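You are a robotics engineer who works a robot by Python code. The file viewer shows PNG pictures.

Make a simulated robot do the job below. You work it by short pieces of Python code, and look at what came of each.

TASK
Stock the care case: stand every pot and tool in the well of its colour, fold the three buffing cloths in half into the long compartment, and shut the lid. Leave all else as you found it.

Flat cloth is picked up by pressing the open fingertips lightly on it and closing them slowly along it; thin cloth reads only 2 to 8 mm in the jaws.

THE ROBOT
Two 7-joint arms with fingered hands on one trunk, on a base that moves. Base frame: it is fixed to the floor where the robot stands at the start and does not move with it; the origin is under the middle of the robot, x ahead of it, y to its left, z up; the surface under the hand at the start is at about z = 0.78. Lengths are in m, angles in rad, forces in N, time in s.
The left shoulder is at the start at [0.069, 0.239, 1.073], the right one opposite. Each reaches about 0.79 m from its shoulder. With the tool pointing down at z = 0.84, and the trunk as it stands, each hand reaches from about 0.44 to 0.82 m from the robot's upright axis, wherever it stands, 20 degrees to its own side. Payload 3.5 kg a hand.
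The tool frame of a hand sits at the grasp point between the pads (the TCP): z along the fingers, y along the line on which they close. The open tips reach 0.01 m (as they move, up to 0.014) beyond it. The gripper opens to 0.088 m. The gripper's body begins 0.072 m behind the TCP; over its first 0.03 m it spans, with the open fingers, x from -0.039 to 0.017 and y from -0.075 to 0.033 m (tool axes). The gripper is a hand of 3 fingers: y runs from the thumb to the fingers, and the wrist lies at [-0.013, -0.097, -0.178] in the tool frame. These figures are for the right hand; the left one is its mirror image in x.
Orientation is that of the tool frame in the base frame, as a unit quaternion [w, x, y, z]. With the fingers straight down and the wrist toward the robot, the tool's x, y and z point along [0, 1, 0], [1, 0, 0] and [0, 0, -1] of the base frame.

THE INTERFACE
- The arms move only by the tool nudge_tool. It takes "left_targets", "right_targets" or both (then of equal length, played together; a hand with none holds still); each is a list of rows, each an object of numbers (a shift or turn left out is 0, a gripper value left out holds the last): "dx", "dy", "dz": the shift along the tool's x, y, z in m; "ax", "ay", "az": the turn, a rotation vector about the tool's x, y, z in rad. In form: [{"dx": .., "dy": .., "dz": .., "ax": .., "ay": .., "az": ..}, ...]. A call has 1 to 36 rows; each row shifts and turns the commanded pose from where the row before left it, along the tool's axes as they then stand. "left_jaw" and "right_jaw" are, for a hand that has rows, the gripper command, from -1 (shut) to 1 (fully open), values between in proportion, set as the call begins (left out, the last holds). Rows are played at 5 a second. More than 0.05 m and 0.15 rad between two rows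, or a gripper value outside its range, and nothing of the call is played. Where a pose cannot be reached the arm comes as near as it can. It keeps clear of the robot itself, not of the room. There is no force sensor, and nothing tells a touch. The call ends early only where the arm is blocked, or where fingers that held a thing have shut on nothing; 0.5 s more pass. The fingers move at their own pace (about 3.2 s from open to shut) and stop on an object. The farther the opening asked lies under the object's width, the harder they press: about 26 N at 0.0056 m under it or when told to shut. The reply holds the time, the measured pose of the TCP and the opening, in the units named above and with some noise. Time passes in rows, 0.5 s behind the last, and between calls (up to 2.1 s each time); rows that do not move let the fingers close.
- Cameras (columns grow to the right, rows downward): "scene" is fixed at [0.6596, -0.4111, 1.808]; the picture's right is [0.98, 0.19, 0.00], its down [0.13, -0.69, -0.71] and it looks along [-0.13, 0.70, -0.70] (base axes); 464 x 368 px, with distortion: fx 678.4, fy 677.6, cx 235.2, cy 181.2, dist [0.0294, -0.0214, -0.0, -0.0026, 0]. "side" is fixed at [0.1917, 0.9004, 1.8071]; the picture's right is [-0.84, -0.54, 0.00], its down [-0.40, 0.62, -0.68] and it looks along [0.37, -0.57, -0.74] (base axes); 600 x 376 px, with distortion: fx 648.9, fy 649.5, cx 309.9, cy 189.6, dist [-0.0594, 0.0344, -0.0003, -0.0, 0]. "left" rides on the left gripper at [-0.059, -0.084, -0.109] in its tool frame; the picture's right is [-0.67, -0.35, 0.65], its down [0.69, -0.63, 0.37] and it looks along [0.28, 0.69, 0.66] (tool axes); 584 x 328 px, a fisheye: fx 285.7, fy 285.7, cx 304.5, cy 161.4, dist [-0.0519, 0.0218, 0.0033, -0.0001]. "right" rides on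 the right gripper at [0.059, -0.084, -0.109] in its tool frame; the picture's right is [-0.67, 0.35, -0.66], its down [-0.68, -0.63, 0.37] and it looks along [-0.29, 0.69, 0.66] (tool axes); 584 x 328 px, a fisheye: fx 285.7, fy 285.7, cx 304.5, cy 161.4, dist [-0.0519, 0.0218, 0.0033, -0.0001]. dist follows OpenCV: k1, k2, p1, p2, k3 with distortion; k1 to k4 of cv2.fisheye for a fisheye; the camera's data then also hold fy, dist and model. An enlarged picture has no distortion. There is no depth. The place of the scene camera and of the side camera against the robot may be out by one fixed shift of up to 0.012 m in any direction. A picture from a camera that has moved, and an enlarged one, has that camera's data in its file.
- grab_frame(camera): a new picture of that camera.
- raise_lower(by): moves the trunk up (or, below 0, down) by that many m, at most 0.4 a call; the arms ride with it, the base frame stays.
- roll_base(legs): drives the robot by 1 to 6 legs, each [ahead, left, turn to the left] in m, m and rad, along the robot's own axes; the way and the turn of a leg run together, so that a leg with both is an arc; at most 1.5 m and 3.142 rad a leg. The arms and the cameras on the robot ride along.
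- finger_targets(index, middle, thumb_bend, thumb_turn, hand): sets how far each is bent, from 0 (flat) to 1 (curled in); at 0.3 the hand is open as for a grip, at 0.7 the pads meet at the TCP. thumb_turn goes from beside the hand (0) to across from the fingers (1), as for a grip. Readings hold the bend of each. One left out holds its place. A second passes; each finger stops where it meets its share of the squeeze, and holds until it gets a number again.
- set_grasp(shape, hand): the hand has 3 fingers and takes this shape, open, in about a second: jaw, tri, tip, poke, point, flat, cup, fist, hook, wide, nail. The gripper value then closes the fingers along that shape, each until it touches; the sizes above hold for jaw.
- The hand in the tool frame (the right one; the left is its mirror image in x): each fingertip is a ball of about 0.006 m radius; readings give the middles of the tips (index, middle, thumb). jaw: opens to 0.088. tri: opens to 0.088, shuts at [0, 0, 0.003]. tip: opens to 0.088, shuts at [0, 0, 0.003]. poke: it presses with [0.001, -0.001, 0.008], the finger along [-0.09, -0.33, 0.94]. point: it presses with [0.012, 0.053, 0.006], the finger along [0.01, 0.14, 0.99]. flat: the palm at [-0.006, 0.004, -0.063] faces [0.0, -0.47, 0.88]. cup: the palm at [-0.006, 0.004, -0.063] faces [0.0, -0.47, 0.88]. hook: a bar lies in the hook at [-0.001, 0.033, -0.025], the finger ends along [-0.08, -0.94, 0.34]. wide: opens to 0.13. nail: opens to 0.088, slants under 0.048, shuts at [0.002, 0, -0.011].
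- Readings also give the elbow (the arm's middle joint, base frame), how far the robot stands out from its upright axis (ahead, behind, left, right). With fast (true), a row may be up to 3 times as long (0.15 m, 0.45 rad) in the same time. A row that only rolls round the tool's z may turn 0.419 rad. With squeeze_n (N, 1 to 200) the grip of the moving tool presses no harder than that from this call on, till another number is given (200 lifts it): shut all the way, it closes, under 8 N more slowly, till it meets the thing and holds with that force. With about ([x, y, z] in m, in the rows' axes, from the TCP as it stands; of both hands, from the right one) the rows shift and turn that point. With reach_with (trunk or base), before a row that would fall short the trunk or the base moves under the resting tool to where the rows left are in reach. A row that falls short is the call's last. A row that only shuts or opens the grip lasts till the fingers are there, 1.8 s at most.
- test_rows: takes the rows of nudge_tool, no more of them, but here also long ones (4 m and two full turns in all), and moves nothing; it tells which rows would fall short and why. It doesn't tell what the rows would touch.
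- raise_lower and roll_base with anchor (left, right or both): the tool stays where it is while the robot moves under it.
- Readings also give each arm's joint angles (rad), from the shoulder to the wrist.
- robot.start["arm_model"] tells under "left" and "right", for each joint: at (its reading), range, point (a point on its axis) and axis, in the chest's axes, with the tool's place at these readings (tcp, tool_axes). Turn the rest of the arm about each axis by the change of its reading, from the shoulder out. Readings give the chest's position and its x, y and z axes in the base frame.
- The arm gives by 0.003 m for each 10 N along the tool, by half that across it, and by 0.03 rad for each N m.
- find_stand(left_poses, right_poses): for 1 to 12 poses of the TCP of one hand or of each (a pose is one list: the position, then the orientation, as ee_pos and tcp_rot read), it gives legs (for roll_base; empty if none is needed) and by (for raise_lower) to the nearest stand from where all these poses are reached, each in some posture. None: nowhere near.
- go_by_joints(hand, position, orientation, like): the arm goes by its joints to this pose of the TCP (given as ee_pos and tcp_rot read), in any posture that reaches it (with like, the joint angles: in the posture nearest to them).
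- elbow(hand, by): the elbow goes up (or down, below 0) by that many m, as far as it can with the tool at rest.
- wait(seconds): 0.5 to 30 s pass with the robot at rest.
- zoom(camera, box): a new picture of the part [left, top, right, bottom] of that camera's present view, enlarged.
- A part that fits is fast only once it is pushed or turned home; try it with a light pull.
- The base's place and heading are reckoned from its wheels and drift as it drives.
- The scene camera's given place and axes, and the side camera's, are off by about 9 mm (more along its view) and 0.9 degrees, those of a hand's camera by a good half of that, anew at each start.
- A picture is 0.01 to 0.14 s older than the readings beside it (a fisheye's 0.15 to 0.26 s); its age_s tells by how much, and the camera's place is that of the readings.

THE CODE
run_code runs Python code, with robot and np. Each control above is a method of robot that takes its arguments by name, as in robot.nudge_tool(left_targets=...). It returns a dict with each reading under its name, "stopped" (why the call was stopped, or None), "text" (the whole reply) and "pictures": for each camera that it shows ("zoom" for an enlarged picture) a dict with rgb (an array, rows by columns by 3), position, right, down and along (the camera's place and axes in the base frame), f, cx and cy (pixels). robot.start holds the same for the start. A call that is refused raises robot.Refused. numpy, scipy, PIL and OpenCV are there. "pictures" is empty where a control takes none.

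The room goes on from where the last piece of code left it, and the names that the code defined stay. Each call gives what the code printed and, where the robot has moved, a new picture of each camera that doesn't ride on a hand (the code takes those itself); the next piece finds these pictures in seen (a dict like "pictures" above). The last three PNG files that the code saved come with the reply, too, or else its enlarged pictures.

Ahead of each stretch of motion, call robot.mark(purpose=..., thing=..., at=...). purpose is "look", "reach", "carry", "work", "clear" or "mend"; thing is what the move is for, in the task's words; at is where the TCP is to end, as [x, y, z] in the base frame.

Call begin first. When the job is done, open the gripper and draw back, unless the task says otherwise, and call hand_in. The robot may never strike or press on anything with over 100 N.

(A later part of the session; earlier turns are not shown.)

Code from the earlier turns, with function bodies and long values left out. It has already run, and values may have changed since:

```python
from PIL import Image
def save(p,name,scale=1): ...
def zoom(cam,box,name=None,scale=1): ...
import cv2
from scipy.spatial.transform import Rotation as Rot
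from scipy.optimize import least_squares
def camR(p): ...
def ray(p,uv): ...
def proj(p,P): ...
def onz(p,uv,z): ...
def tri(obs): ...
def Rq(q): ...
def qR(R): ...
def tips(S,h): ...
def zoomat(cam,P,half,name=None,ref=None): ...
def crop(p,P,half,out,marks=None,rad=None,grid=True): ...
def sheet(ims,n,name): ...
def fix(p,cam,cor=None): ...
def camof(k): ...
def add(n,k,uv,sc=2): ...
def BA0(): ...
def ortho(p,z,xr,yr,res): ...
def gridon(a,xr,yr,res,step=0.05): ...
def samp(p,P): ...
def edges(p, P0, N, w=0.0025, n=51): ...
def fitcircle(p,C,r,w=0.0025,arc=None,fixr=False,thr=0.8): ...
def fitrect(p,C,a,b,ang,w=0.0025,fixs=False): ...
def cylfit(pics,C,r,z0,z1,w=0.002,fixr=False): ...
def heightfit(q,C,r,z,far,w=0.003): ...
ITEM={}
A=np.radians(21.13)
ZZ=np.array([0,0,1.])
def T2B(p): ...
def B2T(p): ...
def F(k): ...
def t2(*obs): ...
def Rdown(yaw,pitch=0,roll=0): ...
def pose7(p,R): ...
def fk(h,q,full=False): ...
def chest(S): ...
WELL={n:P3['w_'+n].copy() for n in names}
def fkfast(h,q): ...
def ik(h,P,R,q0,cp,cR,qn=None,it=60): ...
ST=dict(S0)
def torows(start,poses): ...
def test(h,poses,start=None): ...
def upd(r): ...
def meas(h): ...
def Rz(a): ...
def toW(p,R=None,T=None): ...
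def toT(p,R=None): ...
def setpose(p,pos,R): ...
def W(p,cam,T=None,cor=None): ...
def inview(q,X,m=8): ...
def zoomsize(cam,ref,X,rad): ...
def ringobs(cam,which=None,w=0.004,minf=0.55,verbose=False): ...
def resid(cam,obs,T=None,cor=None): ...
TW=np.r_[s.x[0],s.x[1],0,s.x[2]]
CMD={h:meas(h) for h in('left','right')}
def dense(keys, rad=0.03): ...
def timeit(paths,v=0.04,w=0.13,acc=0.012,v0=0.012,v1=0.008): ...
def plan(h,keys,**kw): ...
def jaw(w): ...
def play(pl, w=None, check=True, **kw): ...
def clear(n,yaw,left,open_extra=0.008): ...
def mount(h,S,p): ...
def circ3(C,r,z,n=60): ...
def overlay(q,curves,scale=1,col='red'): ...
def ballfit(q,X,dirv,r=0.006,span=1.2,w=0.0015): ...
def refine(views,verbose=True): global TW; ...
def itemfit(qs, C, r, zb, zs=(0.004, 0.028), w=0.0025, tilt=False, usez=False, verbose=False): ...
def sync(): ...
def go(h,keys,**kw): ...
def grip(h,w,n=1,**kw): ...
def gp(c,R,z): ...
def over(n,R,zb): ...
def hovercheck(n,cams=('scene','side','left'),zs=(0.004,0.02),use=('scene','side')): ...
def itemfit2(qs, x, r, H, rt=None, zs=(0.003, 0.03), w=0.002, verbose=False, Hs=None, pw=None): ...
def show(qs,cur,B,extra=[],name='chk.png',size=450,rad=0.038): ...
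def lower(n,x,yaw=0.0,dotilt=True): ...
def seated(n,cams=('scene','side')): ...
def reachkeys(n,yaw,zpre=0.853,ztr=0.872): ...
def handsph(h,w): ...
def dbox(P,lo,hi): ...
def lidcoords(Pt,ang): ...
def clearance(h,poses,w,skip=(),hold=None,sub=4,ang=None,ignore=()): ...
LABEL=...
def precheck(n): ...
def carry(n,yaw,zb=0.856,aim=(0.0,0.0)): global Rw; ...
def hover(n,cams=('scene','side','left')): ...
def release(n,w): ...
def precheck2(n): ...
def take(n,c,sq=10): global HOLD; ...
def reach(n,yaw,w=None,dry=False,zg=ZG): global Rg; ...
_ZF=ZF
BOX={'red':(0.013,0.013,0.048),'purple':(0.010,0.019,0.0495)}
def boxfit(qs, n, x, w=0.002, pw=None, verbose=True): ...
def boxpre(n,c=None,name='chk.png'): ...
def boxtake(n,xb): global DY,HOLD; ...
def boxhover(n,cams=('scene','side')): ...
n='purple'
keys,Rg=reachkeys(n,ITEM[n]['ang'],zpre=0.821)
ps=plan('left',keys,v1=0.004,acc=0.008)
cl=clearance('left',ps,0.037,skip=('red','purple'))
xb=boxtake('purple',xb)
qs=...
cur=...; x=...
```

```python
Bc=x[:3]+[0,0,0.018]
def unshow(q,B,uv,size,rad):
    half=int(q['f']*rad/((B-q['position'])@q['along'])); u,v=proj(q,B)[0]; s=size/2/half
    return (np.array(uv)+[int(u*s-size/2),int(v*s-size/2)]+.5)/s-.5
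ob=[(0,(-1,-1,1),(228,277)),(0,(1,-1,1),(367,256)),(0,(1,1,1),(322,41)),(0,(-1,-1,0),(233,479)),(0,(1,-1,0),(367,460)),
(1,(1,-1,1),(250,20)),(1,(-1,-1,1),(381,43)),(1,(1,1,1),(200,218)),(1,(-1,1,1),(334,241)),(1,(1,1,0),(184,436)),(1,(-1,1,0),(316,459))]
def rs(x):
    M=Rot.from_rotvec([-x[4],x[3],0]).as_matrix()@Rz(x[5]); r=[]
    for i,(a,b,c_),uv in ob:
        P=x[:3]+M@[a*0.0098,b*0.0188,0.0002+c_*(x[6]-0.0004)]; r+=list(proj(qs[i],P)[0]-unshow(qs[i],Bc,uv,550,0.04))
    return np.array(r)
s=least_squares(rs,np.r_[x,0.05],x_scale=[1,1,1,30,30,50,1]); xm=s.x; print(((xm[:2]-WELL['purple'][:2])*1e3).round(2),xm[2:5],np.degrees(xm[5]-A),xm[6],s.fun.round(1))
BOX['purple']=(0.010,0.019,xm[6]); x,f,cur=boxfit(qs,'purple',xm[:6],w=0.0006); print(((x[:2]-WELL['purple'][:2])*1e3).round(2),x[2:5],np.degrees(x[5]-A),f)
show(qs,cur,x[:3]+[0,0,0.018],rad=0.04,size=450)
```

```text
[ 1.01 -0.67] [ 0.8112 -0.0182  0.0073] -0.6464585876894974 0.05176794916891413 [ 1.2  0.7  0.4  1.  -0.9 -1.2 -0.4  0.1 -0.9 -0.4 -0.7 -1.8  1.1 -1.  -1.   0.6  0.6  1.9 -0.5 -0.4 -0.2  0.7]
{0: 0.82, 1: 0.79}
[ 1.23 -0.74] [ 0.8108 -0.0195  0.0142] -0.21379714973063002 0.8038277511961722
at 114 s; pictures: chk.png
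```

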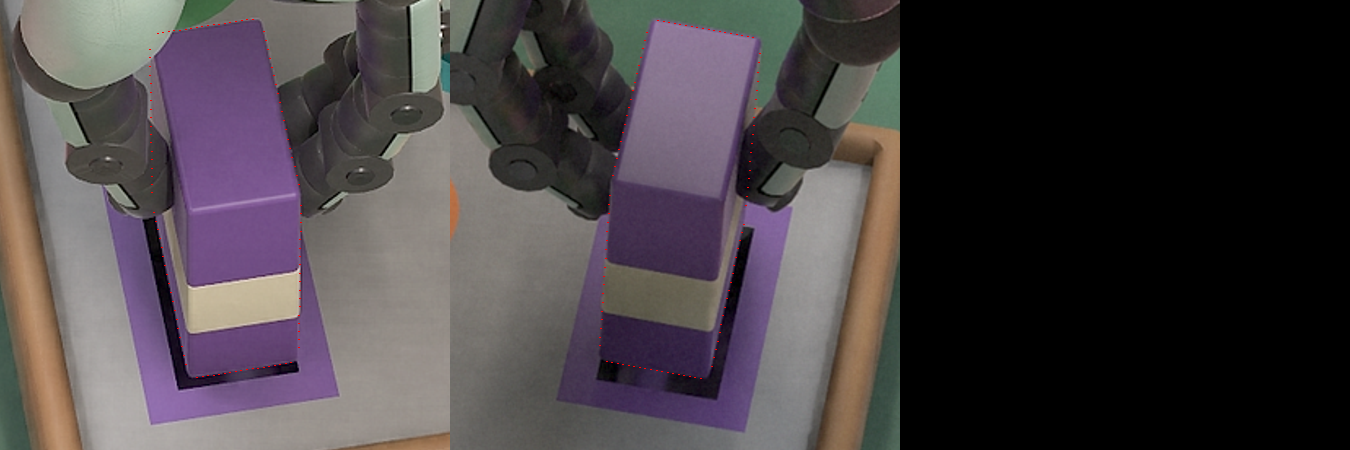

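```python
xx=(x+xm[:6])/2; xx[4]*=0.5
ZF=_ZF+0.0005
lower('purple',xx,yaw=A-xx[5]); ZF=_ZF; ITEM['purple']['top']=0.832; seated('purple'); print(ST['left_joint angles'])
```

```text
left 7 rows t 115.5 tcpT [0.5973 0.004  0.8279] err mm [ 0.7 -0.5  0.6] rot [-0.    -0.008  0.001] w 0.0133 elbow [0.329, 0.438, 1.093]
[-0.286, 1.883, 0.473, 2.33, 1.48, -1.553, 2.171]
at 115 s; pictures: scene, side, chk.png
```

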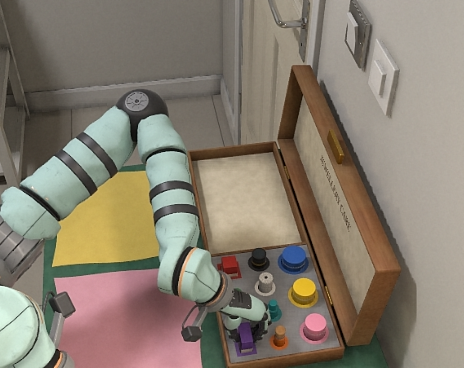

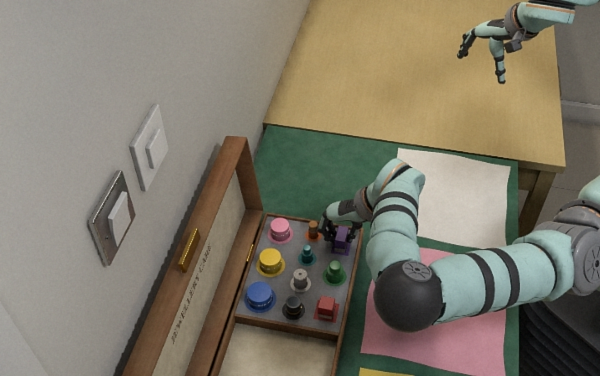

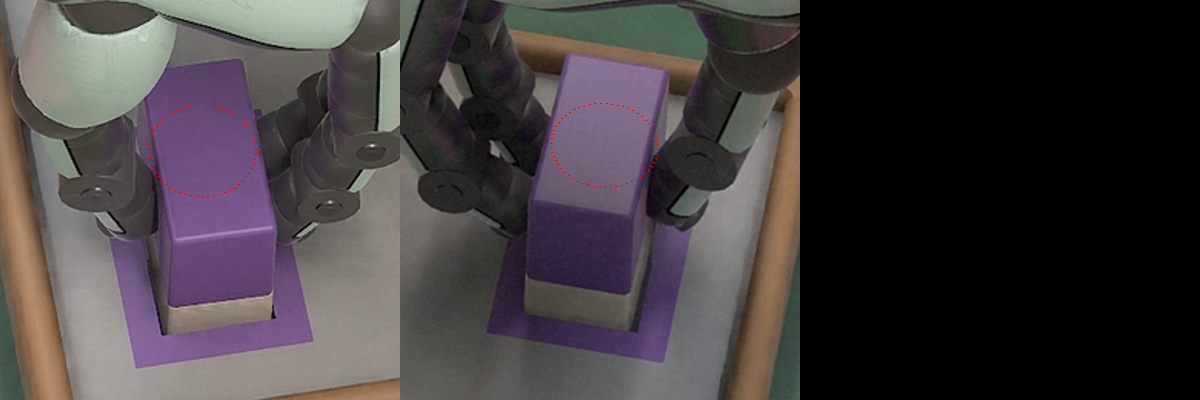

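```python
release('purple',0.032)
p=zoom('side',[440,130,600,376],'s_base',2); p=zoom('scene',[0,150,140,368],'c_left',2)
save(robot.grab_frame(camera='right')['pictures']['right'],'r.png',2)
print(ST['stands out'],ST['robot x, y, heading'])
```

```text
left 1 rows t 116.8 tcpT [0.5972 0.004  0.8279] err mm [-0.1  0.   0. ] rot [0. 0. 0.] w 0.0304 elbow [0.3289, 0.438, 1.092]
[0.53, 0.26, 0.6, 0.3] [-0.0009, 0.0006, -0.361]
at 117 s; pictures: scene, side, s_base.png, c_left.png, r.png
```

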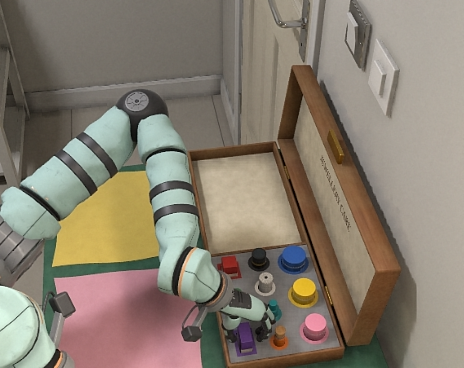

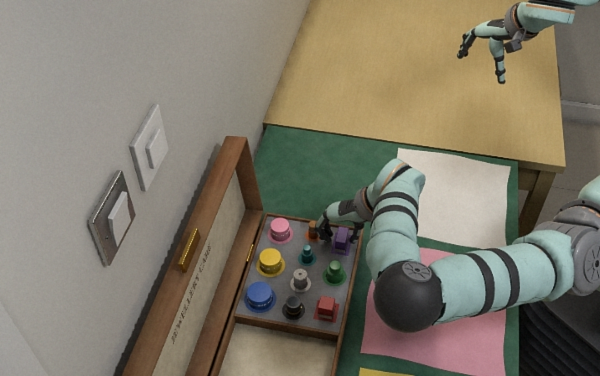

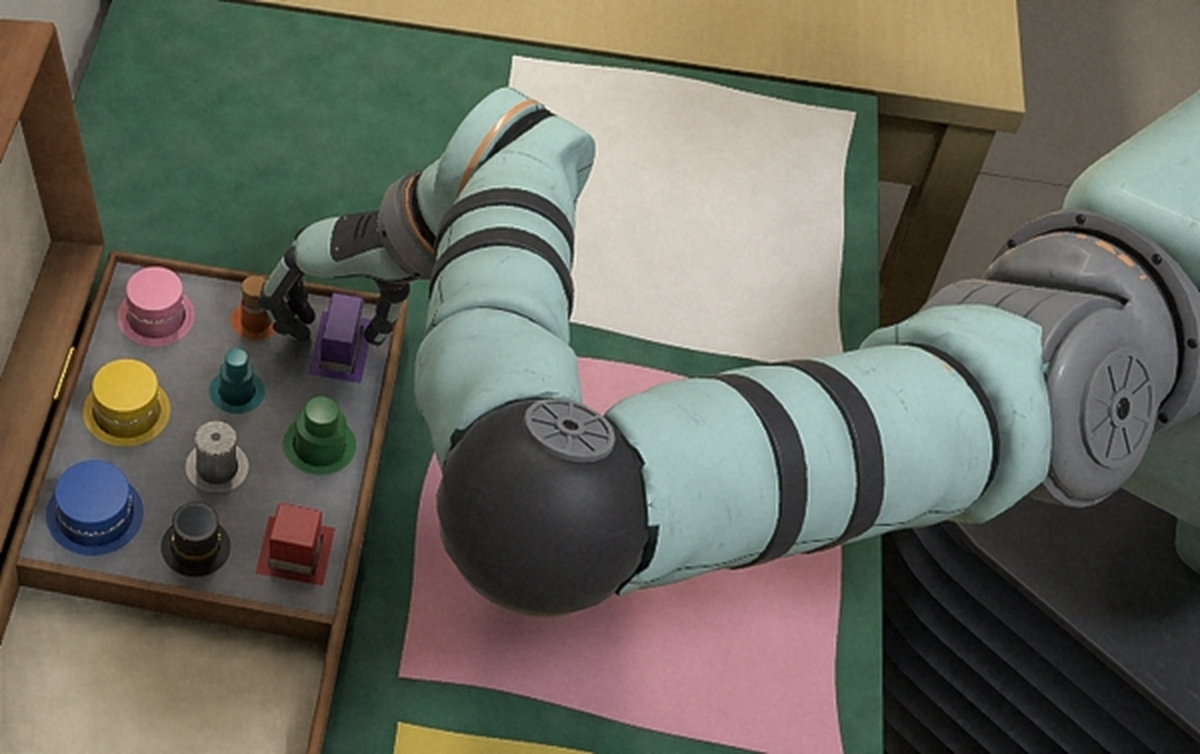

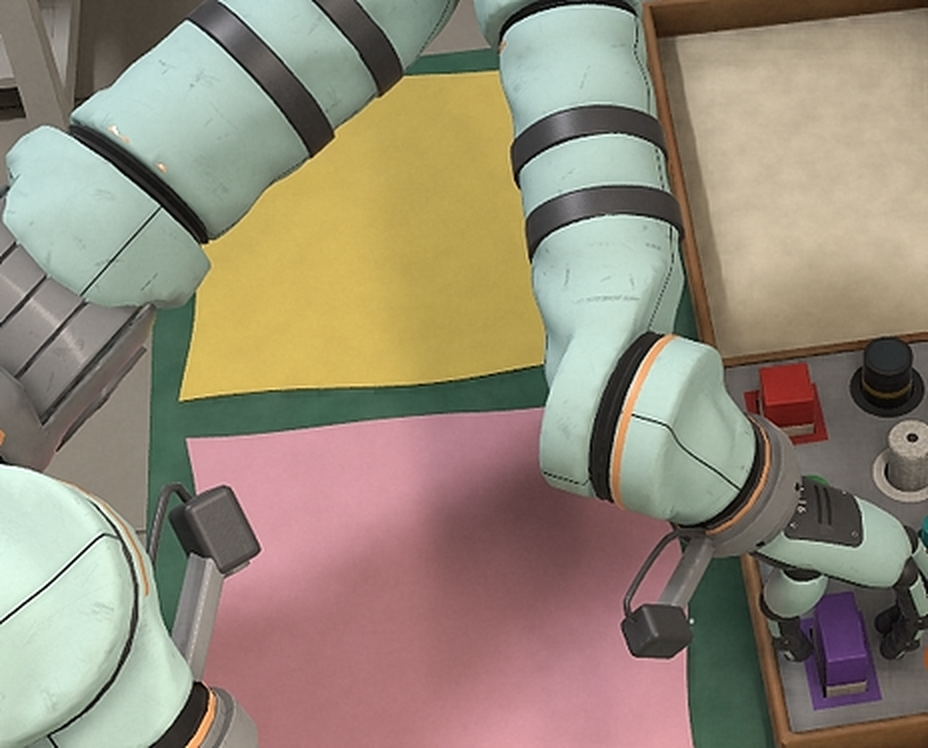

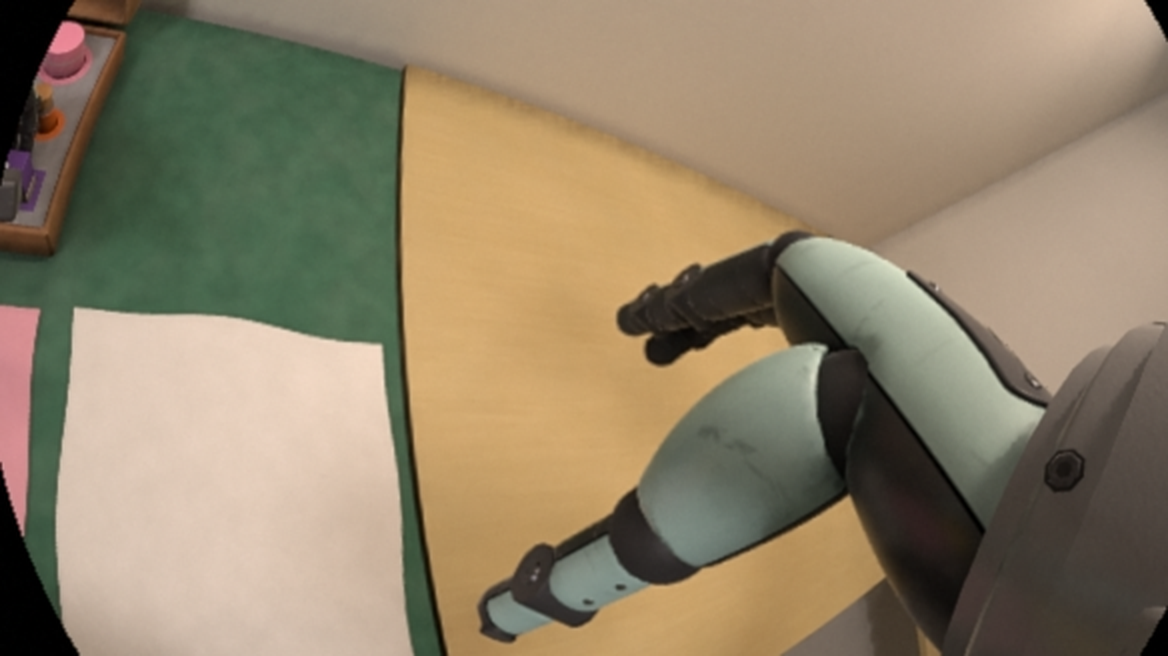

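```python
for z in(0.1,0.3,0.5,0.6,0.7):
    print(z,onz(F('s_cloth'),np.array([(1037,262),(1072,236),(1143,230),(1190,243),(1085,400),(900,640)])/2,z)[:,:2].round(2).tolist())
    print('  now',(onz(F('s_base'),np.array([(905,530),(1200,735),(1120,490),(885,600)])/2,z)@Rz(-0.361))[:,:2].round(2).tolist())
print('leg',B2T(onz(F('s_base'),np.array([(945,127),(995,133)])/2,0.755)))
X,e=tri([(F('s_base'),(np.array([1025,112])+.5)/2-.5),(W(robot.grab_frame(camera='right')['pictures']['right'],'right'),(0,0))]) 
qr=W(robot.grab_frame(camera='right')['pictures']['right'],'right')
print('wood far corner',B2T(tri([(qr,(406/2,67/2)),(F('s_items'),(107,37))])[0]))
CH={0:(0.0426,1.0752,0.2356),-0.05:(0.069,1.018,0.319)}
def chestat(u0,v0,hd,by=0):
    x,z,t=CH[by]; M=Rz(A+hd); return T2B([u0,v0,0])+M@[x,0.0019,z],M@Rot.from_euler('y',t).as_matrix()
QNS={'left':np.array([0.4,0.9,-0.1,1.9,1.3,-1.6,1.5]),'right':np.array([0.4,0.9,0.1,1.9,-1.3,1.6,-1.5])}
def both(u,vc,z,st,yaw=10,pitch=0,sep=0.103):
    cp,cR=chestat(*st); o=[]
    for h,s in(('left',1),('right',-1)):
        q,e,er,m=ik(h,T2B([u,vc+s*sep,z]),Rdown(A-s*np.radians(yaw),np.radians(pitch)),QNS[h],cp,cR,QNS[h]); el=B2T(cp+cR@fkfast(h,q)[2][3])
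        o.append(f"{h} {q.round(2)} e{e:.0f} m{m:.2f} el{el.round(2)}")
    print(st,(u,vc,z),*o,sep='\n   ')
both(0.396,-0.183,0.788,(-0.07,-0.05,0,0)); both(0.396,-0.183,0.93,(-0.07,-0.05,0,0))
both(0.395,0.094,0.788,(-0.02,0.094,0,0)); both(0.715,0.348,0.80,(-0.02,0.35,0,0)); both(0.715,0.348,0.80,(-0.02,0.35,0,0),pitch=10); both(0.715,0.348,0.80,(0.0,0.35,0,0));both(0.715,0.348,0.80,(-0.02,0.35,0,-0.05))
Image.new('RGB',(8,8)).save('chk.png')
```

```text
0.1 [[0.21, -0.8], [0.19, -0.86], [0.13, -0.91], [0.08, -0.92], [0.11, -0.64], [0.17, -0.25]]
  now [[0.33, -0.27], [0.02, -0.32], [0.23, -0.49], [0.29, -0.2]]
0.3 [[0.21, -0.6], [0.19, -0.65], [0.13, -0.7], [0.09, -0.71], [0.12, -0.46], [0.17, -0.12]]
  now [[0.28, -0.14], [-0.0, -0.18], [0.19, -0.33], [0.24, -0.07]]
0.5 [[0.21, -0.4], [0.19, -0.45], [0.14, -0.49], [0.1, -0.49], [0.13, -0.28], [0.18, 0.02]]
  now [[0.22, 0.0], [-0.02, -0.04], [0.14, -0.16], [0.19, 0.06]]
0.6 [[0.21, -0.3], [0.19, -0.34], [0.14, -0.38], [0.11, -0.39], [0.13, -0.19], [0.18, 0.08]]
  now [[0.19, 0.07], [-0.03, 0.04], [0.12, -0.08], [0.16, 0.13]]
0.7 [[0.2, -0.2], [0.19, -0.24], [0.15, -0.27], [0.12, -0.28], [0.14, -0.1], [0.18, 0.15]]
  now [[0.16, 0.14], [-0.04, 0.11], [0.1, 0.0], [0.14, 0.19]]
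leg [[ 0.1968 -0.3298  0.755 ]
 [ 0.1607 -0.3312  0.755 ]]
wood far corner [ 0.8418 -0.3335  0.7756]
(-0.07, -0.05, 0, 0)
   (0.396, -0.183, 0.788)
   left [ 0.86  0.18 -0.78  1.93  0.87 -2.2   1.67] e0 m0.58 el[0.21 0.19 0.83]
   right [ 0.68  1.25 -0.69  2.27 -2.86  1.39 -2.53] e2 m0.00 el[ 0.14 -0.55  0.98]
(-0.07, -0.05, 0, 0)
   (0.396, -0.183, 0.93)
   left [ 1.47  0.47 -0.92  2.02  1.66 -2.39  2.25] e0 m0.47 el[0.32 0.22 1.01]
   right [ 0.97  1.43 -0.53  2.35 -2.5   1.61 -2.64] e0 m0.16 el[ 0.16 -0.56  1.06]
(-0.02, 0.094, 0, 0)
   (0.395, 0.094, 0.788)
   left [ 0.6   0.56 -0.65  2.37  1.01 -2.21  1.64] e0 m0.14 el[0.2  0.46 0.83]
   right [ 1.56  1.   -1.66  2.41 -2.86  1.62 -1.82] e43 m0.00 el[ 0.34 -0.31  1.07]
(-0.02, 0.35, 0, 0)
   (0.715, 0.348, 0.8)
   left [ 1.33  0.34 -0.55  0.83  0.93 -1.28  0.72] e0 m0.74 el[0.36 0.6  0.96]
   right [ 1.47  0.5  -1.05  0.85 -2.48  1.09 -2.89] e0 m0.11 el[0.37 0.08 1.  ]
(-0.02, 0.35, 0, 0)
   (0.715, 0.348, 0.8)
   left [ 1.21  0.41 -0.59  1.06  0.77 -1.15  0.82] e0 m0.81 el[0.34 0.63 0.93]
   right [ 1.36  0.57 -1.01  1.07 -2.72  1.   -2.66] e0 m0.15 el[0.36 0.04 0.98]
(0.0, 0.35, 0, 0)
   (0.715, 0.348, 0.8)
   left [ 1.25  0.38 -0.55  1.01  0.93 -1.37  0.81] e0 m0.78 el[0.37 0.62 0.95]
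   right [ 1.43  0.57 -1.06  1.03 -2.55  1.15 -2.8 ] e0 m0.20 el[0.39 0.05 1.  ]
(-0.02, 0.35, 0, -0.05)
   (0.715, 0.348, 0.8)
   left [ 1.38  0.44 -0.49  1.13  1.02 -1.58  0.9 ] e0 m0.84 el[0.38 0.62 0.9 ]
   right [ 1.58  0.67 -1.04  1.15 -2.55  1.3  -2.83] e0 m0.17 el[0.4  0.04 0.97]
at 117 s; pictures: chk.png
```

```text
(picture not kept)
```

```python
QNS['right']=QNS['left']=np.array([0.6,1.15,-0.3,1.9,1.3,-1.5,1.5])
both(0.396,-0.183,0.788,(-0.07,-0.05,0,0)); both(0.395,0.094,0.788,(-0.02,0.094,0,0)); both(0.715,0.348,0.80,(-0.01,0.35,0,0))
for h,dz in(('left',0.05),('right',0.05)):
    P,R=toW(*meas(h)); P=P+[0,0,dz]; q=np.array(ST[h+'_joint angles'])
    for t in np.linspace(0,1,7):
        cp,cR=chestat(-0.07*t,-0.05*t,(1-t)*(-0.357-A),0); q,e,er,m=ik(h,P,R,q,cp,cR); print(h,round(t,2),q.round(2),round(e,1),round(m,2),B2T(cp+cR@fkfast(h,q)[2][3]).round(2))
```

```text
(-0.07, -0.05, 0, 0)
   (0.396, -0.183, 0.788)
   left [ 0.97  0.29 -0.89  1.94  0.98 -2.16  1.81] e0 m0.58 el[0.24 0.21 0.86]
   right [ 0.54  1.1  -0.48  2.26  1.1  -1.53  1.29] e0 m0.25 el[ 0.13 -0.54  0.93]
(-0.02, 0.094, 0, 0)
   (0.395, 0.094, 0.788)
   left [ 0.72  0.7  -0.78  2.38  1.06 -2.12  1.78] e0 m0.14 el[0.23 0.49 0.86]
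   right [ 0.73  0.7  -0.78  2.38  1.06 -2.12  1.78] e0 m0.14 el[ 0.23 -0.3   0.86]
(-0.01, 0.35, 0, 0)
   (0.715, 0.348, 0.8)
   left [ 1.32  0.42 -0.69  0.93  1.02 -1.28  0.82] e0 m0.82 el[0.37 0.62 0.97]
   right [ 1.32  0.43 -0.69  0.94  1.02 -1.28  0.81] e0 m0.83 el[0.37 0.08 0.96]
left 0.0 [-0.4   2.17  0.34  2.23  1.4  -1.22  2.21] 0.0 0.29 [0.45 0.25 1.21]
left 0.17 [-0.56  2.44  0.45  2.08  1.4  -0.99  2.16] 0.0 0.12 [0.42 0.22 1.24]
left 0.33 [-0.74  2.57  0.68  1.92  1.46 -0.96  2.04] 0.0 0.0 [0.4  0.22 1.23]
left 0.5 [-1.15  2.57  1.23  1.73  1.47 -1.19  1.88] 14.4 0.0 [0.38 0.26 1.17]
left 0.67 [-1.15  2.57  1.3   1.59  1.5  -1.15  1.77] 98.9 0.0 [0.33 0.3  1.17]
left 0.83 [-1.15  2.57  1.35  1.5   1.51 -1.13  1.69] 181.2 0.0 [0.28 0.34 1.17]
left 1.0 [-1.15  2.57  1.39  1.45  1.51 -1.12  1.65] 259.8 0.0 [0.22 0.37 1.18]
right 0.0 [ 2.58  0.66 -1.61  1.69 -1.91  1.64 -2.09] 0.0 0.38 [ 0.08 -0.38  1.32]
right 0.17 [ 2.59  0.76 -1.66  1.76 -1.92  1.69 -2.04] 0.0 0.37 [ 0.09 -0.4   1.32]
right 0.33 [ 2.61  0.86 -1.71  1.83 -1.94  1.73 -2.  ] 0.0 0.36 [ 0.1  -0.41  1.32]
right 0.5 [ 2.63  0.96 -1.76  1.89 -1.96  1.79 -1.97] 0.0 0.34 [ 0.12 -0.42  1.32]
right 0.67 [ 2.66  1.06 -1.82  1.96 -1.99  1.84 -1.95] 0.0 0.31 [ 0.13 -0.43  1.32]
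right 0.83 [ 2.7   1.17 -1.89  2.02 -2.02  1.91 -1.95] 0.0 0.27 [ 0.14 -0.45  1.32]
right 1.0 [ 2.76  1.28 -1.97  2.07 -2.07  1.99 -1.95] 0.0 0.21 [ 0.16 -0.45  1.31]
at 117 s; pictures: none, as the robot has not moved
```

```python
def baseW():
    x,y,h=ST['robot x, y, heading']; p=toW([x,y,0]); return p,h+TW[3]
def legto(u0,v0,hd=0.0):
    p,h=baseW(); D=(Rz(h).T@(T2B([u0,v0,0])-p))[:2]; th=A+hd-h
    if abs(th)<1e-4: return [float(D[0]),float(D[1]),0.0]
    Vm=np.array([[np.sin(th),-(1-np.cos(th))],[1-np.cos(th),np.sin(th)]])/th; al=np.linalg.solve(Vm,D); return [float(al[0]),float(al[1]),float(th)]
def state():
    p,h=baseW(); print('base',B2T(p)[:2],round(h-A,4),'chest',ST['chest position'][2],'t',ST['time_s'])
    for k in('left','right'):
        P,R=toW(*meas(k)); print(k,B2T(P),'yaw',round(np.degrees(np.arctan2(R[1,1],R[0,1])-A),1),'w',ST[k+'_width'],'q',ST[k+'_joint angles'],'el',B2T(toW(ST[k+'_elbow'])).round(3))
robot.mark(purpose='clear',thing='purple block',at=[0.553,0.22,0.878])
upd(robot.raise_lower(by=0.05)); state()
if meas('left')[0][2]>0.87:
    robot.mark(purpose='reach',thing='white buffing cloth',at=[float(v) for v in toT(T2B([0.396,-0.286,0.79]))])
    leg=legto(-0.07,-0.05); print(leg); r=upd(robot.roll_base(legs=[leg])); state(); print(ST['stands out'])
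save(robot.grab_frame(camera='right')['pictures']['right'],'r.png',1.5); save(robot.grab_frame(camera='left')['pictures']['left'],'l.png',1.5)
```

```text
base [-0.0017  0.0006] -0.7252 chest 1.0748 t 118.0
left [0.5986 0.0039 0.8764] yaw -1.3 w 0.0304 q [-0.262, 2.293, 0.148, 2.236, 1.382, -1.08, 2.222] el [0.44  0.233 1.241]
right [ 0.3871 -0.2629  1.1139] yaw -41.4 w 0.0877 q [2.62, 0.67, -1.651, 1.703, -1.869, 1.607, -2.068] el [ 0.07  -0.374  1.322]
[-0.04689646499579386, -0.0731660857637058, 0.7252281857768177]
base [-0.0717 -0.0519] -0.0082 chest 1.075 t 120.2
left [0.3789 0.3463 0.8776] yaw 39.6 w 0.0304 q [-0.26, 2.29, 0.148, 2.238, 1.382, -1.082, 2.22] el [0.11  0.417 1.24 ]
right [0.3942 0.0061 1.1156] yaw -0.3 w 0.0877 q [2.621, 0.672, -1.651, 1.703, -1.869, 1.607, -2.07] el [ 0.229 -0.286  1.323]
[0.53, 0.26, 0.55, 0.3]
at 120 s; pictures: scene, side, r.png, l.png
```

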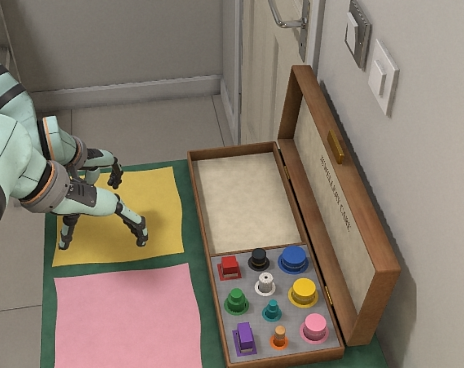

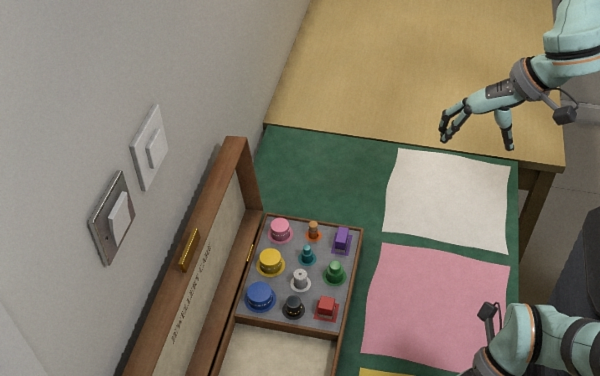

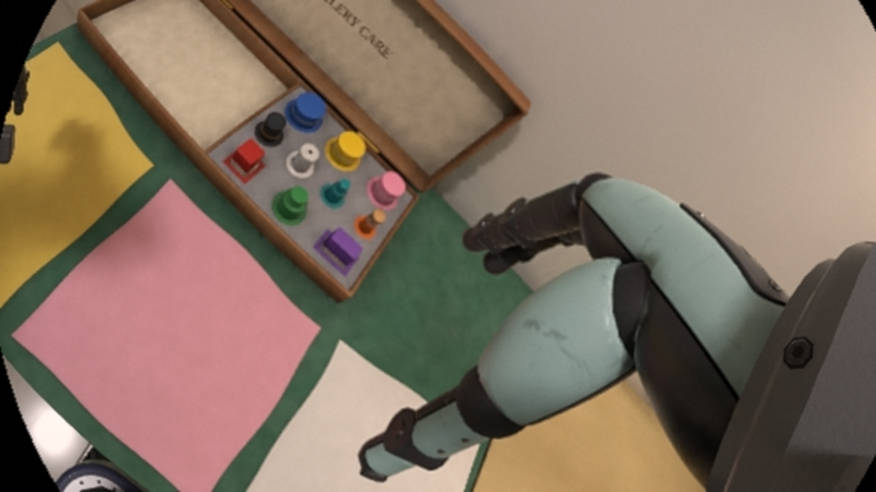

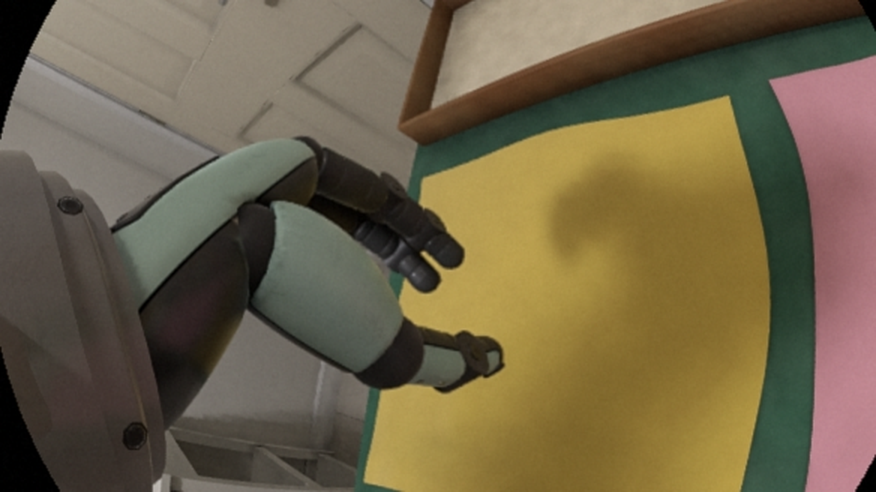

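```python
def register(cam,which=None,minf=0.3,w=0.005):
    global TW
    for ww in(w,0.002):
        raw,obs=ringobs(cam,which,w=ww,minf=minf,verbose=(ww==w)); T0=TW.copy(); pb,_=baseW()
        if len(obs)<2: print('too few'); return
        def Tof(x):
            M=Rz(x[2]); t=M@(T0[:3]-pb)+pb+[x[0],x[1],0]; return np.r_[t,T0[3]+x[2]]
        s=least_squares(lambda x:np.r_[resid(cam,obs,Tof(x)),0.03*x[2]],[0,0,0],loss='cauchy',f_scale=0.0005); TW=Tof(s.x); print('reg',s.x,np.abs(s.fun).max().round(4),len(obs))
register('right')
def clothoutline(q,corners,w=0.012,z=0.782):
    Cn=T2B(np.c_[np.array(corners),np.full(4,z)]); c=Cn.mean(0); out=[]
    for i in range(4):
        a,b=Cn[i],Cn[(i+1)%4]; t=np.linspace(0.04,0.96,13)[:,None]; P=a+(b-a)*t; N=np.cross(b-a,ZZ); N/=np.linalg.norm(N); N*=np.sign(N@(a-c))
        off,g=edges(q,P,np.tile(N,(13,1)),w,n=97); out.append(B2T(P+off[:,None]*N)[:,:2])
    return out
CL={'white':[(0.2683,-0.3034),(0.5193,-0.3106),(0.5234,-0.0625),(0.272,-0.0555)],'pink':[(0.2682,-0.0266),(0.5194,-0.0333),(0.5227,0.2147),(0.271,0.2219)],'yellow':[(0.2669,0.2488),(0.5187,0.242),(0.5236,0.4899),(0.271,0.497)]}
ref=W(seen['side'],'side'); q=W(zoomat('side',T2B([0.396,-0.183,0.782]),95,ref=ref),'side')
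o=clothoutline(q,CL['white'])
for e in o: print(e.T.round(3))
def orthoT(q,z,ur,vr,res=0.0005,step=0.025,name=None):
    us=np.arange(ur[1],ur[0],-res); vs=np.arange(vr[1],vr[0],-res); Uu,Vv=np.meshgrid(us,vs,indexing='ij'); P=T2B(np.c_[Uu.ravel(),Vv.ravel(),np.full(Uu.size,z)])
    uv=proj(q,P); uv[((P-q['position'])@q['along'])<0.01]=-10; uv=uv.reshape(Uu.shape+(2,)).astype(np.float32)
    im=gridon(cv2.remap(np.ascontiguousarray(q['rgb']),uv[...,0],uv[...,1],cv2.INTER_CUBIC),ur,vr,res,step)
    if name: im.save(name)
    return im
orthoT(q,0.782,(0.24,0.55),(-0.34,-0.03),step=0.05,name='chk.png'); state()
```

```text
pink [ 1.18 -1.36  0.  ] 0.14
orange [ 2.48 -1.43  0.  ] 0.13
purple [-1.25 -3.21  0.  ] 0.46
yellow [ 0.03 -0.18  0.  ] 0.06
teal [-0.93  8.11  0.  ] 0.19
green [-0.1  -0.42  0.  ] 0
white [-1.88  6.08  0.  ] 0.18
blue [2.21 1.07 0.  ] 0.08
black [1.17 8.02 0.  ] 0.14
red [-5.04 -0.33  0.  ] 0.29
too few
[[ 0.278  0.298  0.317  0.336  0.355  0.374  0.394  0.413  0.432  0.451  0.471  0.49   0.509]
 [-0.304 -0.304 -0.305 -0.307 -0.309 -0.312 -0.314 -0.315 -0.315 -0.314 -0.312 -0.311 -0.311]]
[[ 0.52   0.519  0.52   0.523  0.526  0.528  0.53   0.529  0.528  0.526  0.524  0.524  0.524]
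 [-0.301 -0.282 -0.263 -0.244 -0.225 -0.206 -0.187 -0.168 -0.149 -0.13  -0.11  -0.091 -0.072]]
[[ 0.513  0.494  0.475  0.455  0.436  0.417  0.398  0.378  0.359  0.34   0.321  0.301  0.282]
 [-0.063 -0.065 -0.066 -0.066 -0.064 -0.063 -0.061 -0.06  -0.059 -0.059 -0.059 -0.058 -0.056]]
[[ 0.274  0.277  0.279  0.279  0.278  0.277  0.276  0.276  0.276  0.276  0.275  0.272  0.269]
 [-0.065 -0.084 -0.104 -0.123 -0.142 -0.161 -0.18  -0.199 -0.218 -0.237 -0.256 -0.275 -0.293]]
base [-0.0717 -0.0519] -0.0082 chest 1.075 t 120.2
left [0.3789 0.3463 0.8776] yaw 39.6 w 0.0304 q [-0.26, 2.29, 0.148, 2.238, 1.382, -1.082, 2.22] el [0.11  0.417 1.24 ]
right [0.3942 0.0061 1.1156] yaw -0.3 w 0.0877 q [2.621, 0.672, -1.651, 1.703, -1.869, 1.607, -2.07] el [ 0.229 -0.286  1.323]
at 120 s; pictures: chk.png
```

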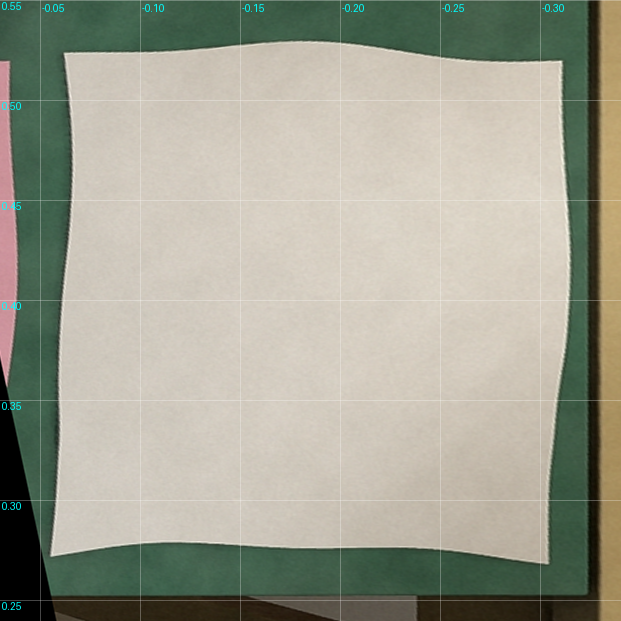

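```python
def isgreen(a):
    a=a.astype(float); return (a[...,1]>a[...,0]*1.08)&(a[...,1]>a[...,2]*0.95)
def findcorner(q,uv,du,z=0.782,half=0.02):
    res=0.00025; us=np.arange(uv[0]+half,uv[0]-half,-res); vs=np.arange(uv[1]+half,uv[1]-half,-res); Uu,Vv=np.meshgrid(us,vs,indexing='ij')
    c,ok=samp(q,T2B(np.c_[Uu.ravel(),Vv.ravel(),np.full(Uu.size,z)])); c=cv2.GaussianBlur(c.reshape(Uu.shape+(3,)),(0,0),1.0)
    if ok.mean()<0.97: return None
    m=(~isgreen(c))&(c.sum(2)>200); n,lab=cv2.connectedComponents(m.astype(np.uint8))
    k=lab[0 if du[0]<0 else -1,0 if du[1]<0 else -1]
    if k==0: return None
    sc=np.where(lab==k,Uu*du[0]+Vv*du[1],-9); i=np.unravel_index(sc.argmax(),sc.shape)
    if min(i)<2 or max(i)>len(us)-3: return None
    return np.array([Uu[i],Vv[i]])
DU=[(-1,-1),(1,-1),(1,1),(-1,1)]
def cornerobs(cam,cl):
    ref=W(robot.grab_frame(camera=cam)['pictures'][cam],cam); obs=[]
    for n in cl:
        for uv,du in zip(CL[n],DU):
            X=T2B([*uv,0.782])
            if not inview(ref,X,15): continue
            p=zoomsize(cam,ref,X,0.04); q=W(p,cam); f=findcorner(q,uv,du)
            if f is not None: obs.append((n,{k:v for k,v in p.items() if k!='rgb'},proj(q,T2B([*f,0.782]))[0],X)); print(cam,n,uv,((f-uv)*1e3).round(1))
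    return obs
def solveT(pairs):
    global TW
    T0=TW.copy(); pb,_=baseW()
    def Tof(x):
        M=Rz(x[2]); t=M@(T0[:3]-pb)+pb+[x[0],x[1],0]; return np.r_[t,T0[3]+x[2]]
    s=least_squares(lambda x:np.r_[np.concatenate([resid(c,o,Tof(x)) for c,o in pairs if o]),0.02*x[2]],[0,0,0],loss='soft_l1',f_scale=0.0007); TW=Tof(s.x); print('reg',s.x,(s.fun*1e3).round(1))
pairs=[(c,cornerobs(c,CL)) for c in('right','left')]
solveT(pairs); state(); Image.new('RGB',(8,8)).save('chk.png')
```

```text
right white (0.5234, -0.0625) [-1.2  9. ]
right pink (0.5194, -0.0333) [-1.2  7.2]
right pink (0.5227, 0.2147) [-4.2  7.7]
right yellow (0.5187, 0.242) [-5.   7.8]
right yellow (0.5236, 0.4899) [-9.  9.]
left pink (0.5227, 0.2147) [-2.7  8. ]
left yellow (0.5187, 0.242) [-3.7  8.5]
left yellow (0.5236, 0.4899) [-8.5  8.5]
reg [ 0.0002  0.0009 -0.0152] [ 1.1 -0.2 -0.5 -0.9 -0.7 -0.2 -0.3 -0.3  1.3  0.7  0.1  1.5  0.6  0.8  0.2  0.1 -0.3]
base [-0.0712 -0.0511] -0.0234 chest 1.075 t 120.2
left [0.3854 0.3402 0.8776] yaw 38.7 w 0.0304 q [-0.26, 2.29, 0.148, 2.238, 1.382, -1.082, 2.22] el [0.117 0.415 1.24 ]
right [ 0.3955 -0.0002  1.1156] yaw -1.2 w 0.0877 q [2.621, 0.672, -1.651, 1.703, -1.869, 1.607, -2.07] el [ 0.226 -0.29   1.323]
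at 120 s; pictures: chk.png
```

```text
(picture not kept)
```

```python
YW=np.radians(10)
RC={'left':Rdown(A-YW),'right':Rdown(A+YW)}
PIN={'white':{'left':(0.399,-0.083),'right':(0.3945,-0.287)}}
cp,cR=chest(ST); P,R=toT(T2B([*PIN['white']['right'],0.92]),RC['right']); q0=np.array(ST['right_joint angles'])
for qn in([0.7,1.3,-0.55,2.3,1.25,-1.6,1.5],[1.3,1.2,-1.0,2.3,1.25,-1.6,1.5],[1.8,1.3,-1.4,2.3,1.25,-1.4,1.5]):
    q,e,er,m=ik('right',P,R,qn,cp,cR,np.array(qn)); print(q.round(2),round(e,1),round(m,2),B2T(toW(cp+cR@fkfast('right',q)[2][3])).round(2))
    for t in np.linspace(0,1,6)[1:-1]:
        p,r,pts,_=fkfast('right',q0+t*(q-q0)); print('   ',B2T(toW(cp+cR@p)).round(2),'wrist',B2T(toW(cp+cR@pts[5])).round(2),'z',B2T(cR@r[:,2]).round(2))
    q2,e,er,m=ik('right',P-[0,0,0.132],R,q,cp,cR); print('  low',q2.round(2),round(e,1),round(m,2),B2T(toW(cp+cR@fkfast('right',q2)[2][3])).round(2))
```

```text
[ 0.93  1.35 -0.49  2.34  1.58 -1.67  1.46] 0.0 0.17 [ 0.16 -0.56  1.04]
    [0.31 0.08 1.12] wrist [ 0.33 -0.07  1.25] z [-0.51  0.77 -0.38]
    [0.35 0.07 1.22] wrist [ 0.35 -0.13  1.21] z [0.07 0.85 0.52]
    [ 0.48 -0.05  1.2 ] wrist [ 0.35 -0.2   1.17] z [0.9  0.38 0.2 ]
    [ 0.5  -0.18  1.05] wrist [ 0.34 -0.27  1.13] z [ 0.73  0.05 -0.68]
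  low [ 0.62  1.15 -0.59  2.26  1.08 -1.47  1.34] 0.0 0.25 [ 0.13 -0.55  0.95]
[ 1.24  1.53 -0.9   2.36  1.51 -1.39  1.47] 0.0 0.15 [ 0.15 -0.56  1.11]
    [0.33 0.06 1.11] wrist [ 0.33 -0.08  1.26] z [-0.45  0.77 -0.46]
    [0.36 0.06 1.19] wrist [ 0.35 -0.15  1.22] z [0.08 0.93 0.36]
    [ 0.47 -0.04  1.18] wrist [ 0.35 -0.21  1.17] z [0.87 0.47 0.14]
    [ 0.49 -0.18  1.05] wrist [ 0.33 -0.27  1.13] z [ 0.73  0.07 -0.68]
  low [ 0.95  1.36 -1.03  2.27  1.   -1.24  1.52] 0.0 0.24 [ 0.16 -0.56  1.03]
[ 1.7   1.6  -1.44  2.37  1.43 -1.2   1.49] 0.0 0.14 [ 0.15 -0.55  1.16]
    [0.34 0.04 1.1 ] wrist [ 0.33 -0.08  1.26] z [-0.38  0.74 -0.55]
    [0.37 0.04 1.16] wrist [ 0.35 -0.15  1.22] z [0.1  0.98 0.18]
    [ 0.46 -0.04  1.15] wrist [ 0.35 -0.21  1.18] z [0.84 0.54 0.04]
    [ 0.48 -0.17  1.04] wrist [ 0.33 -0.27  1.13] z [ 0.73  0.05 -0.69]
  low [ 1.39  1.42 -1.55  2.28  0.88 -1.07  1.69] 0.0 0.23 [ 0.18 -0.55  1.09]
at 120 s; pictures: none, as the robot has not moved
```

```python
robot.mark(purpose='reach',thing='white buffing cloth',at=[float(v) for v in toT(T2B([*PIN['white']['right'],0.79]))])
r=upd(robot.go_by_joints(hand='right',position=[float(v) for v in P],orientation=[float(v) for v in qR(R)],like=[1.24,1.53,-0.9,2.36,1.51,-1.39,1.47])); state()
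def plan2(keys,rad=0.03,**kw):
    sync(); hs=list(keys)
    ps=timeit([dense([CMD[h]]+[toT(k[0],k[1])+tuple(k[2:]) for k in keys[h]],rad) for h in hs],**kw); return dict(zip(hs,ps))
def test2(pl): return robot.test_rows(**{h+'_targets':torows(CMD[h],ps) for h,ps in pl.items()})['text']
pn=PIN['white']
keys={'left':[(T2B([*pn['left'],0.86]),RC['left'],0.04),(T2B([*pn['left'],0.80]),RC['left'])],'right':[(T2B([*pn['right'],0.86]),RC['right'],0.04),(T2B([*pn['right'],0.80]),RC['right'])]}
pl=plan2(keys,v1=0.005); print(len(pl['left']),test2(pl))
full={h:pl[h]+[toT(T2B([*pn[h],z]),RC[h]) for z in(0.788,0.83,0.87,0.92,0.95)] for h in pl}; print(test2(full))
```

```text
base [-0.0713 -0.0511] -0.0234 chest 1.0748 t 124.2
left [0.3856 0.3393 0.878 ] yaw 38.7 w 0.0304 q [-0.255, 2.288, 0.147, 2.239, 1.384, -1.086, 2.218] el [0.117 0.415 1.24 ]
right [ 0.3943 -0.2871  0.92  ] yaw 9.9 w 0.0879 q [1.243, 1.543, -0.89, 2.372, 1.517, -1.398, 1.477] el [ 0.149 -0.562  1.108]
15 left hand would fall short: row 7, 8, 9, 10, 11, 12, 13, 14, 15 (row 7: joint 1, 2 at its end (1 is at the shoulder); short by 0.014 m and 0.017 rad; another posture of the arm reaches the last pose; with reach_with the robot looks for a place from which the rows are in reach)
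left fingertips at the last pose, as now bent (base frame): [[0.423, 0.072, 0.797], [0.42, 0.086, 0.797], [0.378, 0.069, 0.798]]
right fingertips at the last pose, as now bent (base frame): [[0.511, -0.09, 0.798], [0.52, -0.101, 0.797], [0.43, -0.146, 0.799]]
left hand would fall short: row 7, 8, 9, 10, 11, 12, 13, 14, 15, 16 (row 7: joint 1, 2 at its end (1 is at the shoulder); short by 0.014 m and 0.017 rad; another posture of the arm reaches the last pose; with reach_with the robot looks for a place from which the rows are in reach)
left fingertips at the last pose, as now bent (base frame): [[0.423, 0.072, 0.947], [0.42, 0.086, 0.947], [0.377, 0.069, 0.948]]
right fingertips at the last pose, as now bent (base frame): [[0.511, -0.09, 0.948], [0.52, -0.101, 0.947], [0.43, -0.146, 0.949]]
at 124 s; pictures: scene, side
```

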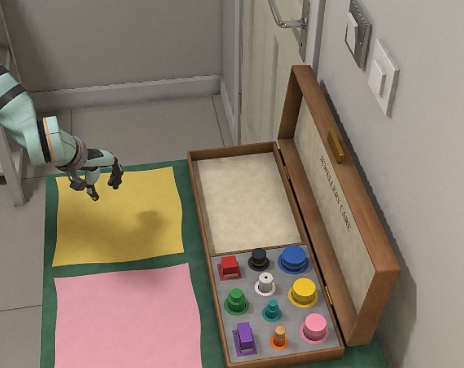

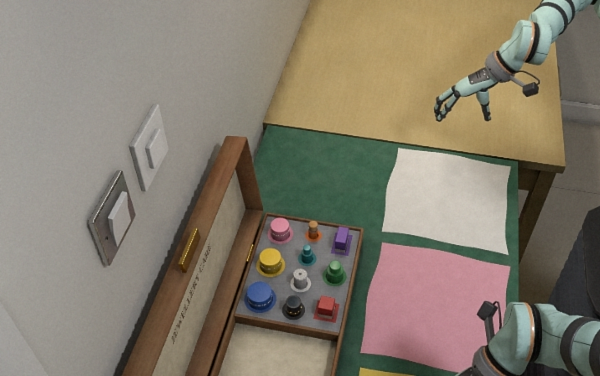

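```python
cp,cR=chest(ST); P,R=toT(T2B([*pn['left'],0.92]),RC['left']); q0=np.array(ST['left_joint angles'])
for qn in([1.4,0.7,-1.0,2.0,1.4,-1.9,2.0],[1.8,0.8,-1.3,2.0,1.4,-1.7,2.0]):
    q,e,er,m=ik('left',P,R,qn,cp,cR,np.array(qn)); print(q.round(2),round(e,1),round(m,2),B2T(toW(cp+cR@fkfast('left',q)[2][3])).round(2))
    for t in np.linspace(0,1,8)[1:-1]:
        p,r,pts,_=fkfast('left',q0+t*(q-q0)); print('   ',B2T(toW(cp+cR@p)).round(2),'wrist',B2T(toW(cp+cR@pts[5])).round(2),'z',B2T(cR@r[:,2]).round(2))
    q2,e,er,m=ik('left',P-[0,0,0.132],R,q,cp,cR); print('  low',q2.round(2),round(e,1),round(m,2),B2T(toW(cp+cR@fkfast('left',q2)[2][3])).round(2))
```

```text
[ 1.63  0.61 -1.12  2.05  1.61 -2.1   2.24] 0.0 0.47 [0.34 0.23 1.06]
    [0.39 0.37 0.89] wrist [0.3  0.32 1.07] z [ 0.07 -0.08 -0.99]
    [0.4  0.36 0.87] wrist [0.31 0.33 1.05] z [ 0.1  -0.2  -0.97]
    [0.42 0.3  0.85] wrist [0.33 0.3  1.04] z [ 0.06 -0.32 -0.95]
    [0.44 0.21 0.85] wrist [0.36 0.24 1.03] z [-0.02 -0.39 -0.92]
    [0.45 0.11 0.86] wrist [0.37 0.15 1.05] z [-0.1  -0.35 -0.93]
    [0.43 0.   0.89] wrist [0.36 0.04 1.07] z [-0.12 -0.21 -0.97]
  low [ 1.33  0.52 -1.26  1.96  1.16 -1.92  2.12] 0.0 0.55 [0.31 0.23 0.96]
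[ 1.87  0.69 -1.38  2.05  1.59 -1.79  2.23] 0.0 0.46 [0.33 0.23 1.13]
    [0.39 0.37 0.89] wrist [0.3  0.32 1.07] z [ 0.08 -0.11 -0.99]
    [0.41 0.35 0.88] wrist [0.31 0.33 1.06] z [ 0.12 -0.25 -0.96]
    [0.43 0.28 0.86] wrist [0.34 0.3  1.04] z [ 0.09 -0.39 -0.92]
    [0.45 0.19 0.86] wrist [0.36 0.23 1.04] z [ 0.   -0.46 -0.89]
    [0.45 0.08 0.88] wrist [0.37 0.13 1.06] z [-0.1  -0.42 -0.9 ]
    [ 0.43 -0.02  0.9 ] wrist [0.35 0.03 1.08] z [-0.12 -0.26 -0.96]
  low [ 1.6   0.57 -1.53  1.97  1.2  -1.69  2.25] 0.0 0.55 [0.34 0.22 1.04]
at 124 s; pictures: none, as the robot has not moved
```

```python
robot.mark(purpose='reach',thing='white buffing cloth',at=[float(v) for v in toT(T2B([*pn['left'],0.79]))])
r=upd(robot.go_by_joints(hand='left',position=[float(v) for v in P],orientation=[float(v) for v in qR(R)],like=[1.87,0.69,-1.38,2.05,1.59,-1.79,2.23])); state()
keys={h:[(T2B([*pn[h],0.797]),RC[h])] for h in pn}
pl=plan2(keys,v=0.025,v1=0.005)
full={h:pl[h]+[toT(T2B([*pn[h],z]),RC[h]) for z in(0.788,0.83,0.87,0.92,0.95)] for h in pl}; t=test2(full); print(t)
if 'every row' in t:
    play(pl,w=0.048); state(); print(ST['left_fingertips'],ST['right_fingertips'])
    save(robot.grab_frame(camera='right')['pictures']['right'],'r.png',1.5); save(robot.grab_frame(camera='left')['pictures']['left'],'l.png',1.5)
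```

```text
base [-0.0712 -0.0511] -0.0234 chest 1.0756 t 128.2
left [ 0.3988 -0.0828  0.9201] yaw -10.0 w 0.0304 q [1.888, 0.688, -1.396, 2.059, 1.595, -1.782, 2.241] el [0.332 0.231 1.138]
right [ 0.3945 -0.2881  0.9198] yaw 9.9 w 0.0879 q [1.236, 1.541, -0.885, 2.374, 1.515, -1.4, 1.478] el [ 0.149 -0.562  1.108]
every row is in reach
left fingertips at the last pose, as now bent (base frame): [[0.424, 0.071, 0.946], [0.421, 0.084, 0.946], [0.378, 0.067, 0.947]]
right fingertips at the last pose, as now bent (base frame): [[0.511, -0.089, 0.948], [0.519, -0.1, 0.947], [0.429, -0.146, 0.949]]
left 6 rows t 130.5 tcpT [ 0.3984 -0.0832  0.7966] err mm [-0.5 -0.4 -0.4] rot [0.003 0.    0.001] w 0.0477 elbow [0.23, 0.332, 1.05]
right 6 rows t 130.5 tcpT [ 0.394  -0.2864  0.7971] err mm [-0.7  0.3  0.1] rot [ 0.     0.    -0.003] w 0.0471 elbow [0.35, -0.46, 1.034]
base [-0.0713 -0.0511] -0.0234 chest 1.0756 t 130.5
left [ 0.3984 -0.0832  0.7966] yaw -10.0 w 0.0477 q [1.639, 0.579, -1.541, 1.99, 1.229, -1.698, 2.274] el [0.337 0.223 1.05 ]
right [ 0.394  -0.2864  0.7971] yaw 9.9 w 0.0471 q [0.951, 1.37, -0.995, 2.306, 1.035, -1.274, 1.525] el [ 0.155 -0.557  1.034]
[[-0.0048, 0.0296, 0.0047], [0.0103, 0.0304, 0.004], [0.0006, -0.0311, 0.003]] [[0.0057, 0.0293, 0.0031], [-0.0096, 0.0298, 0.0029], [-0.0004, -0.0312, 0.0018]]
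at 130 s; pictures: scene, side, r.png, l.png
```

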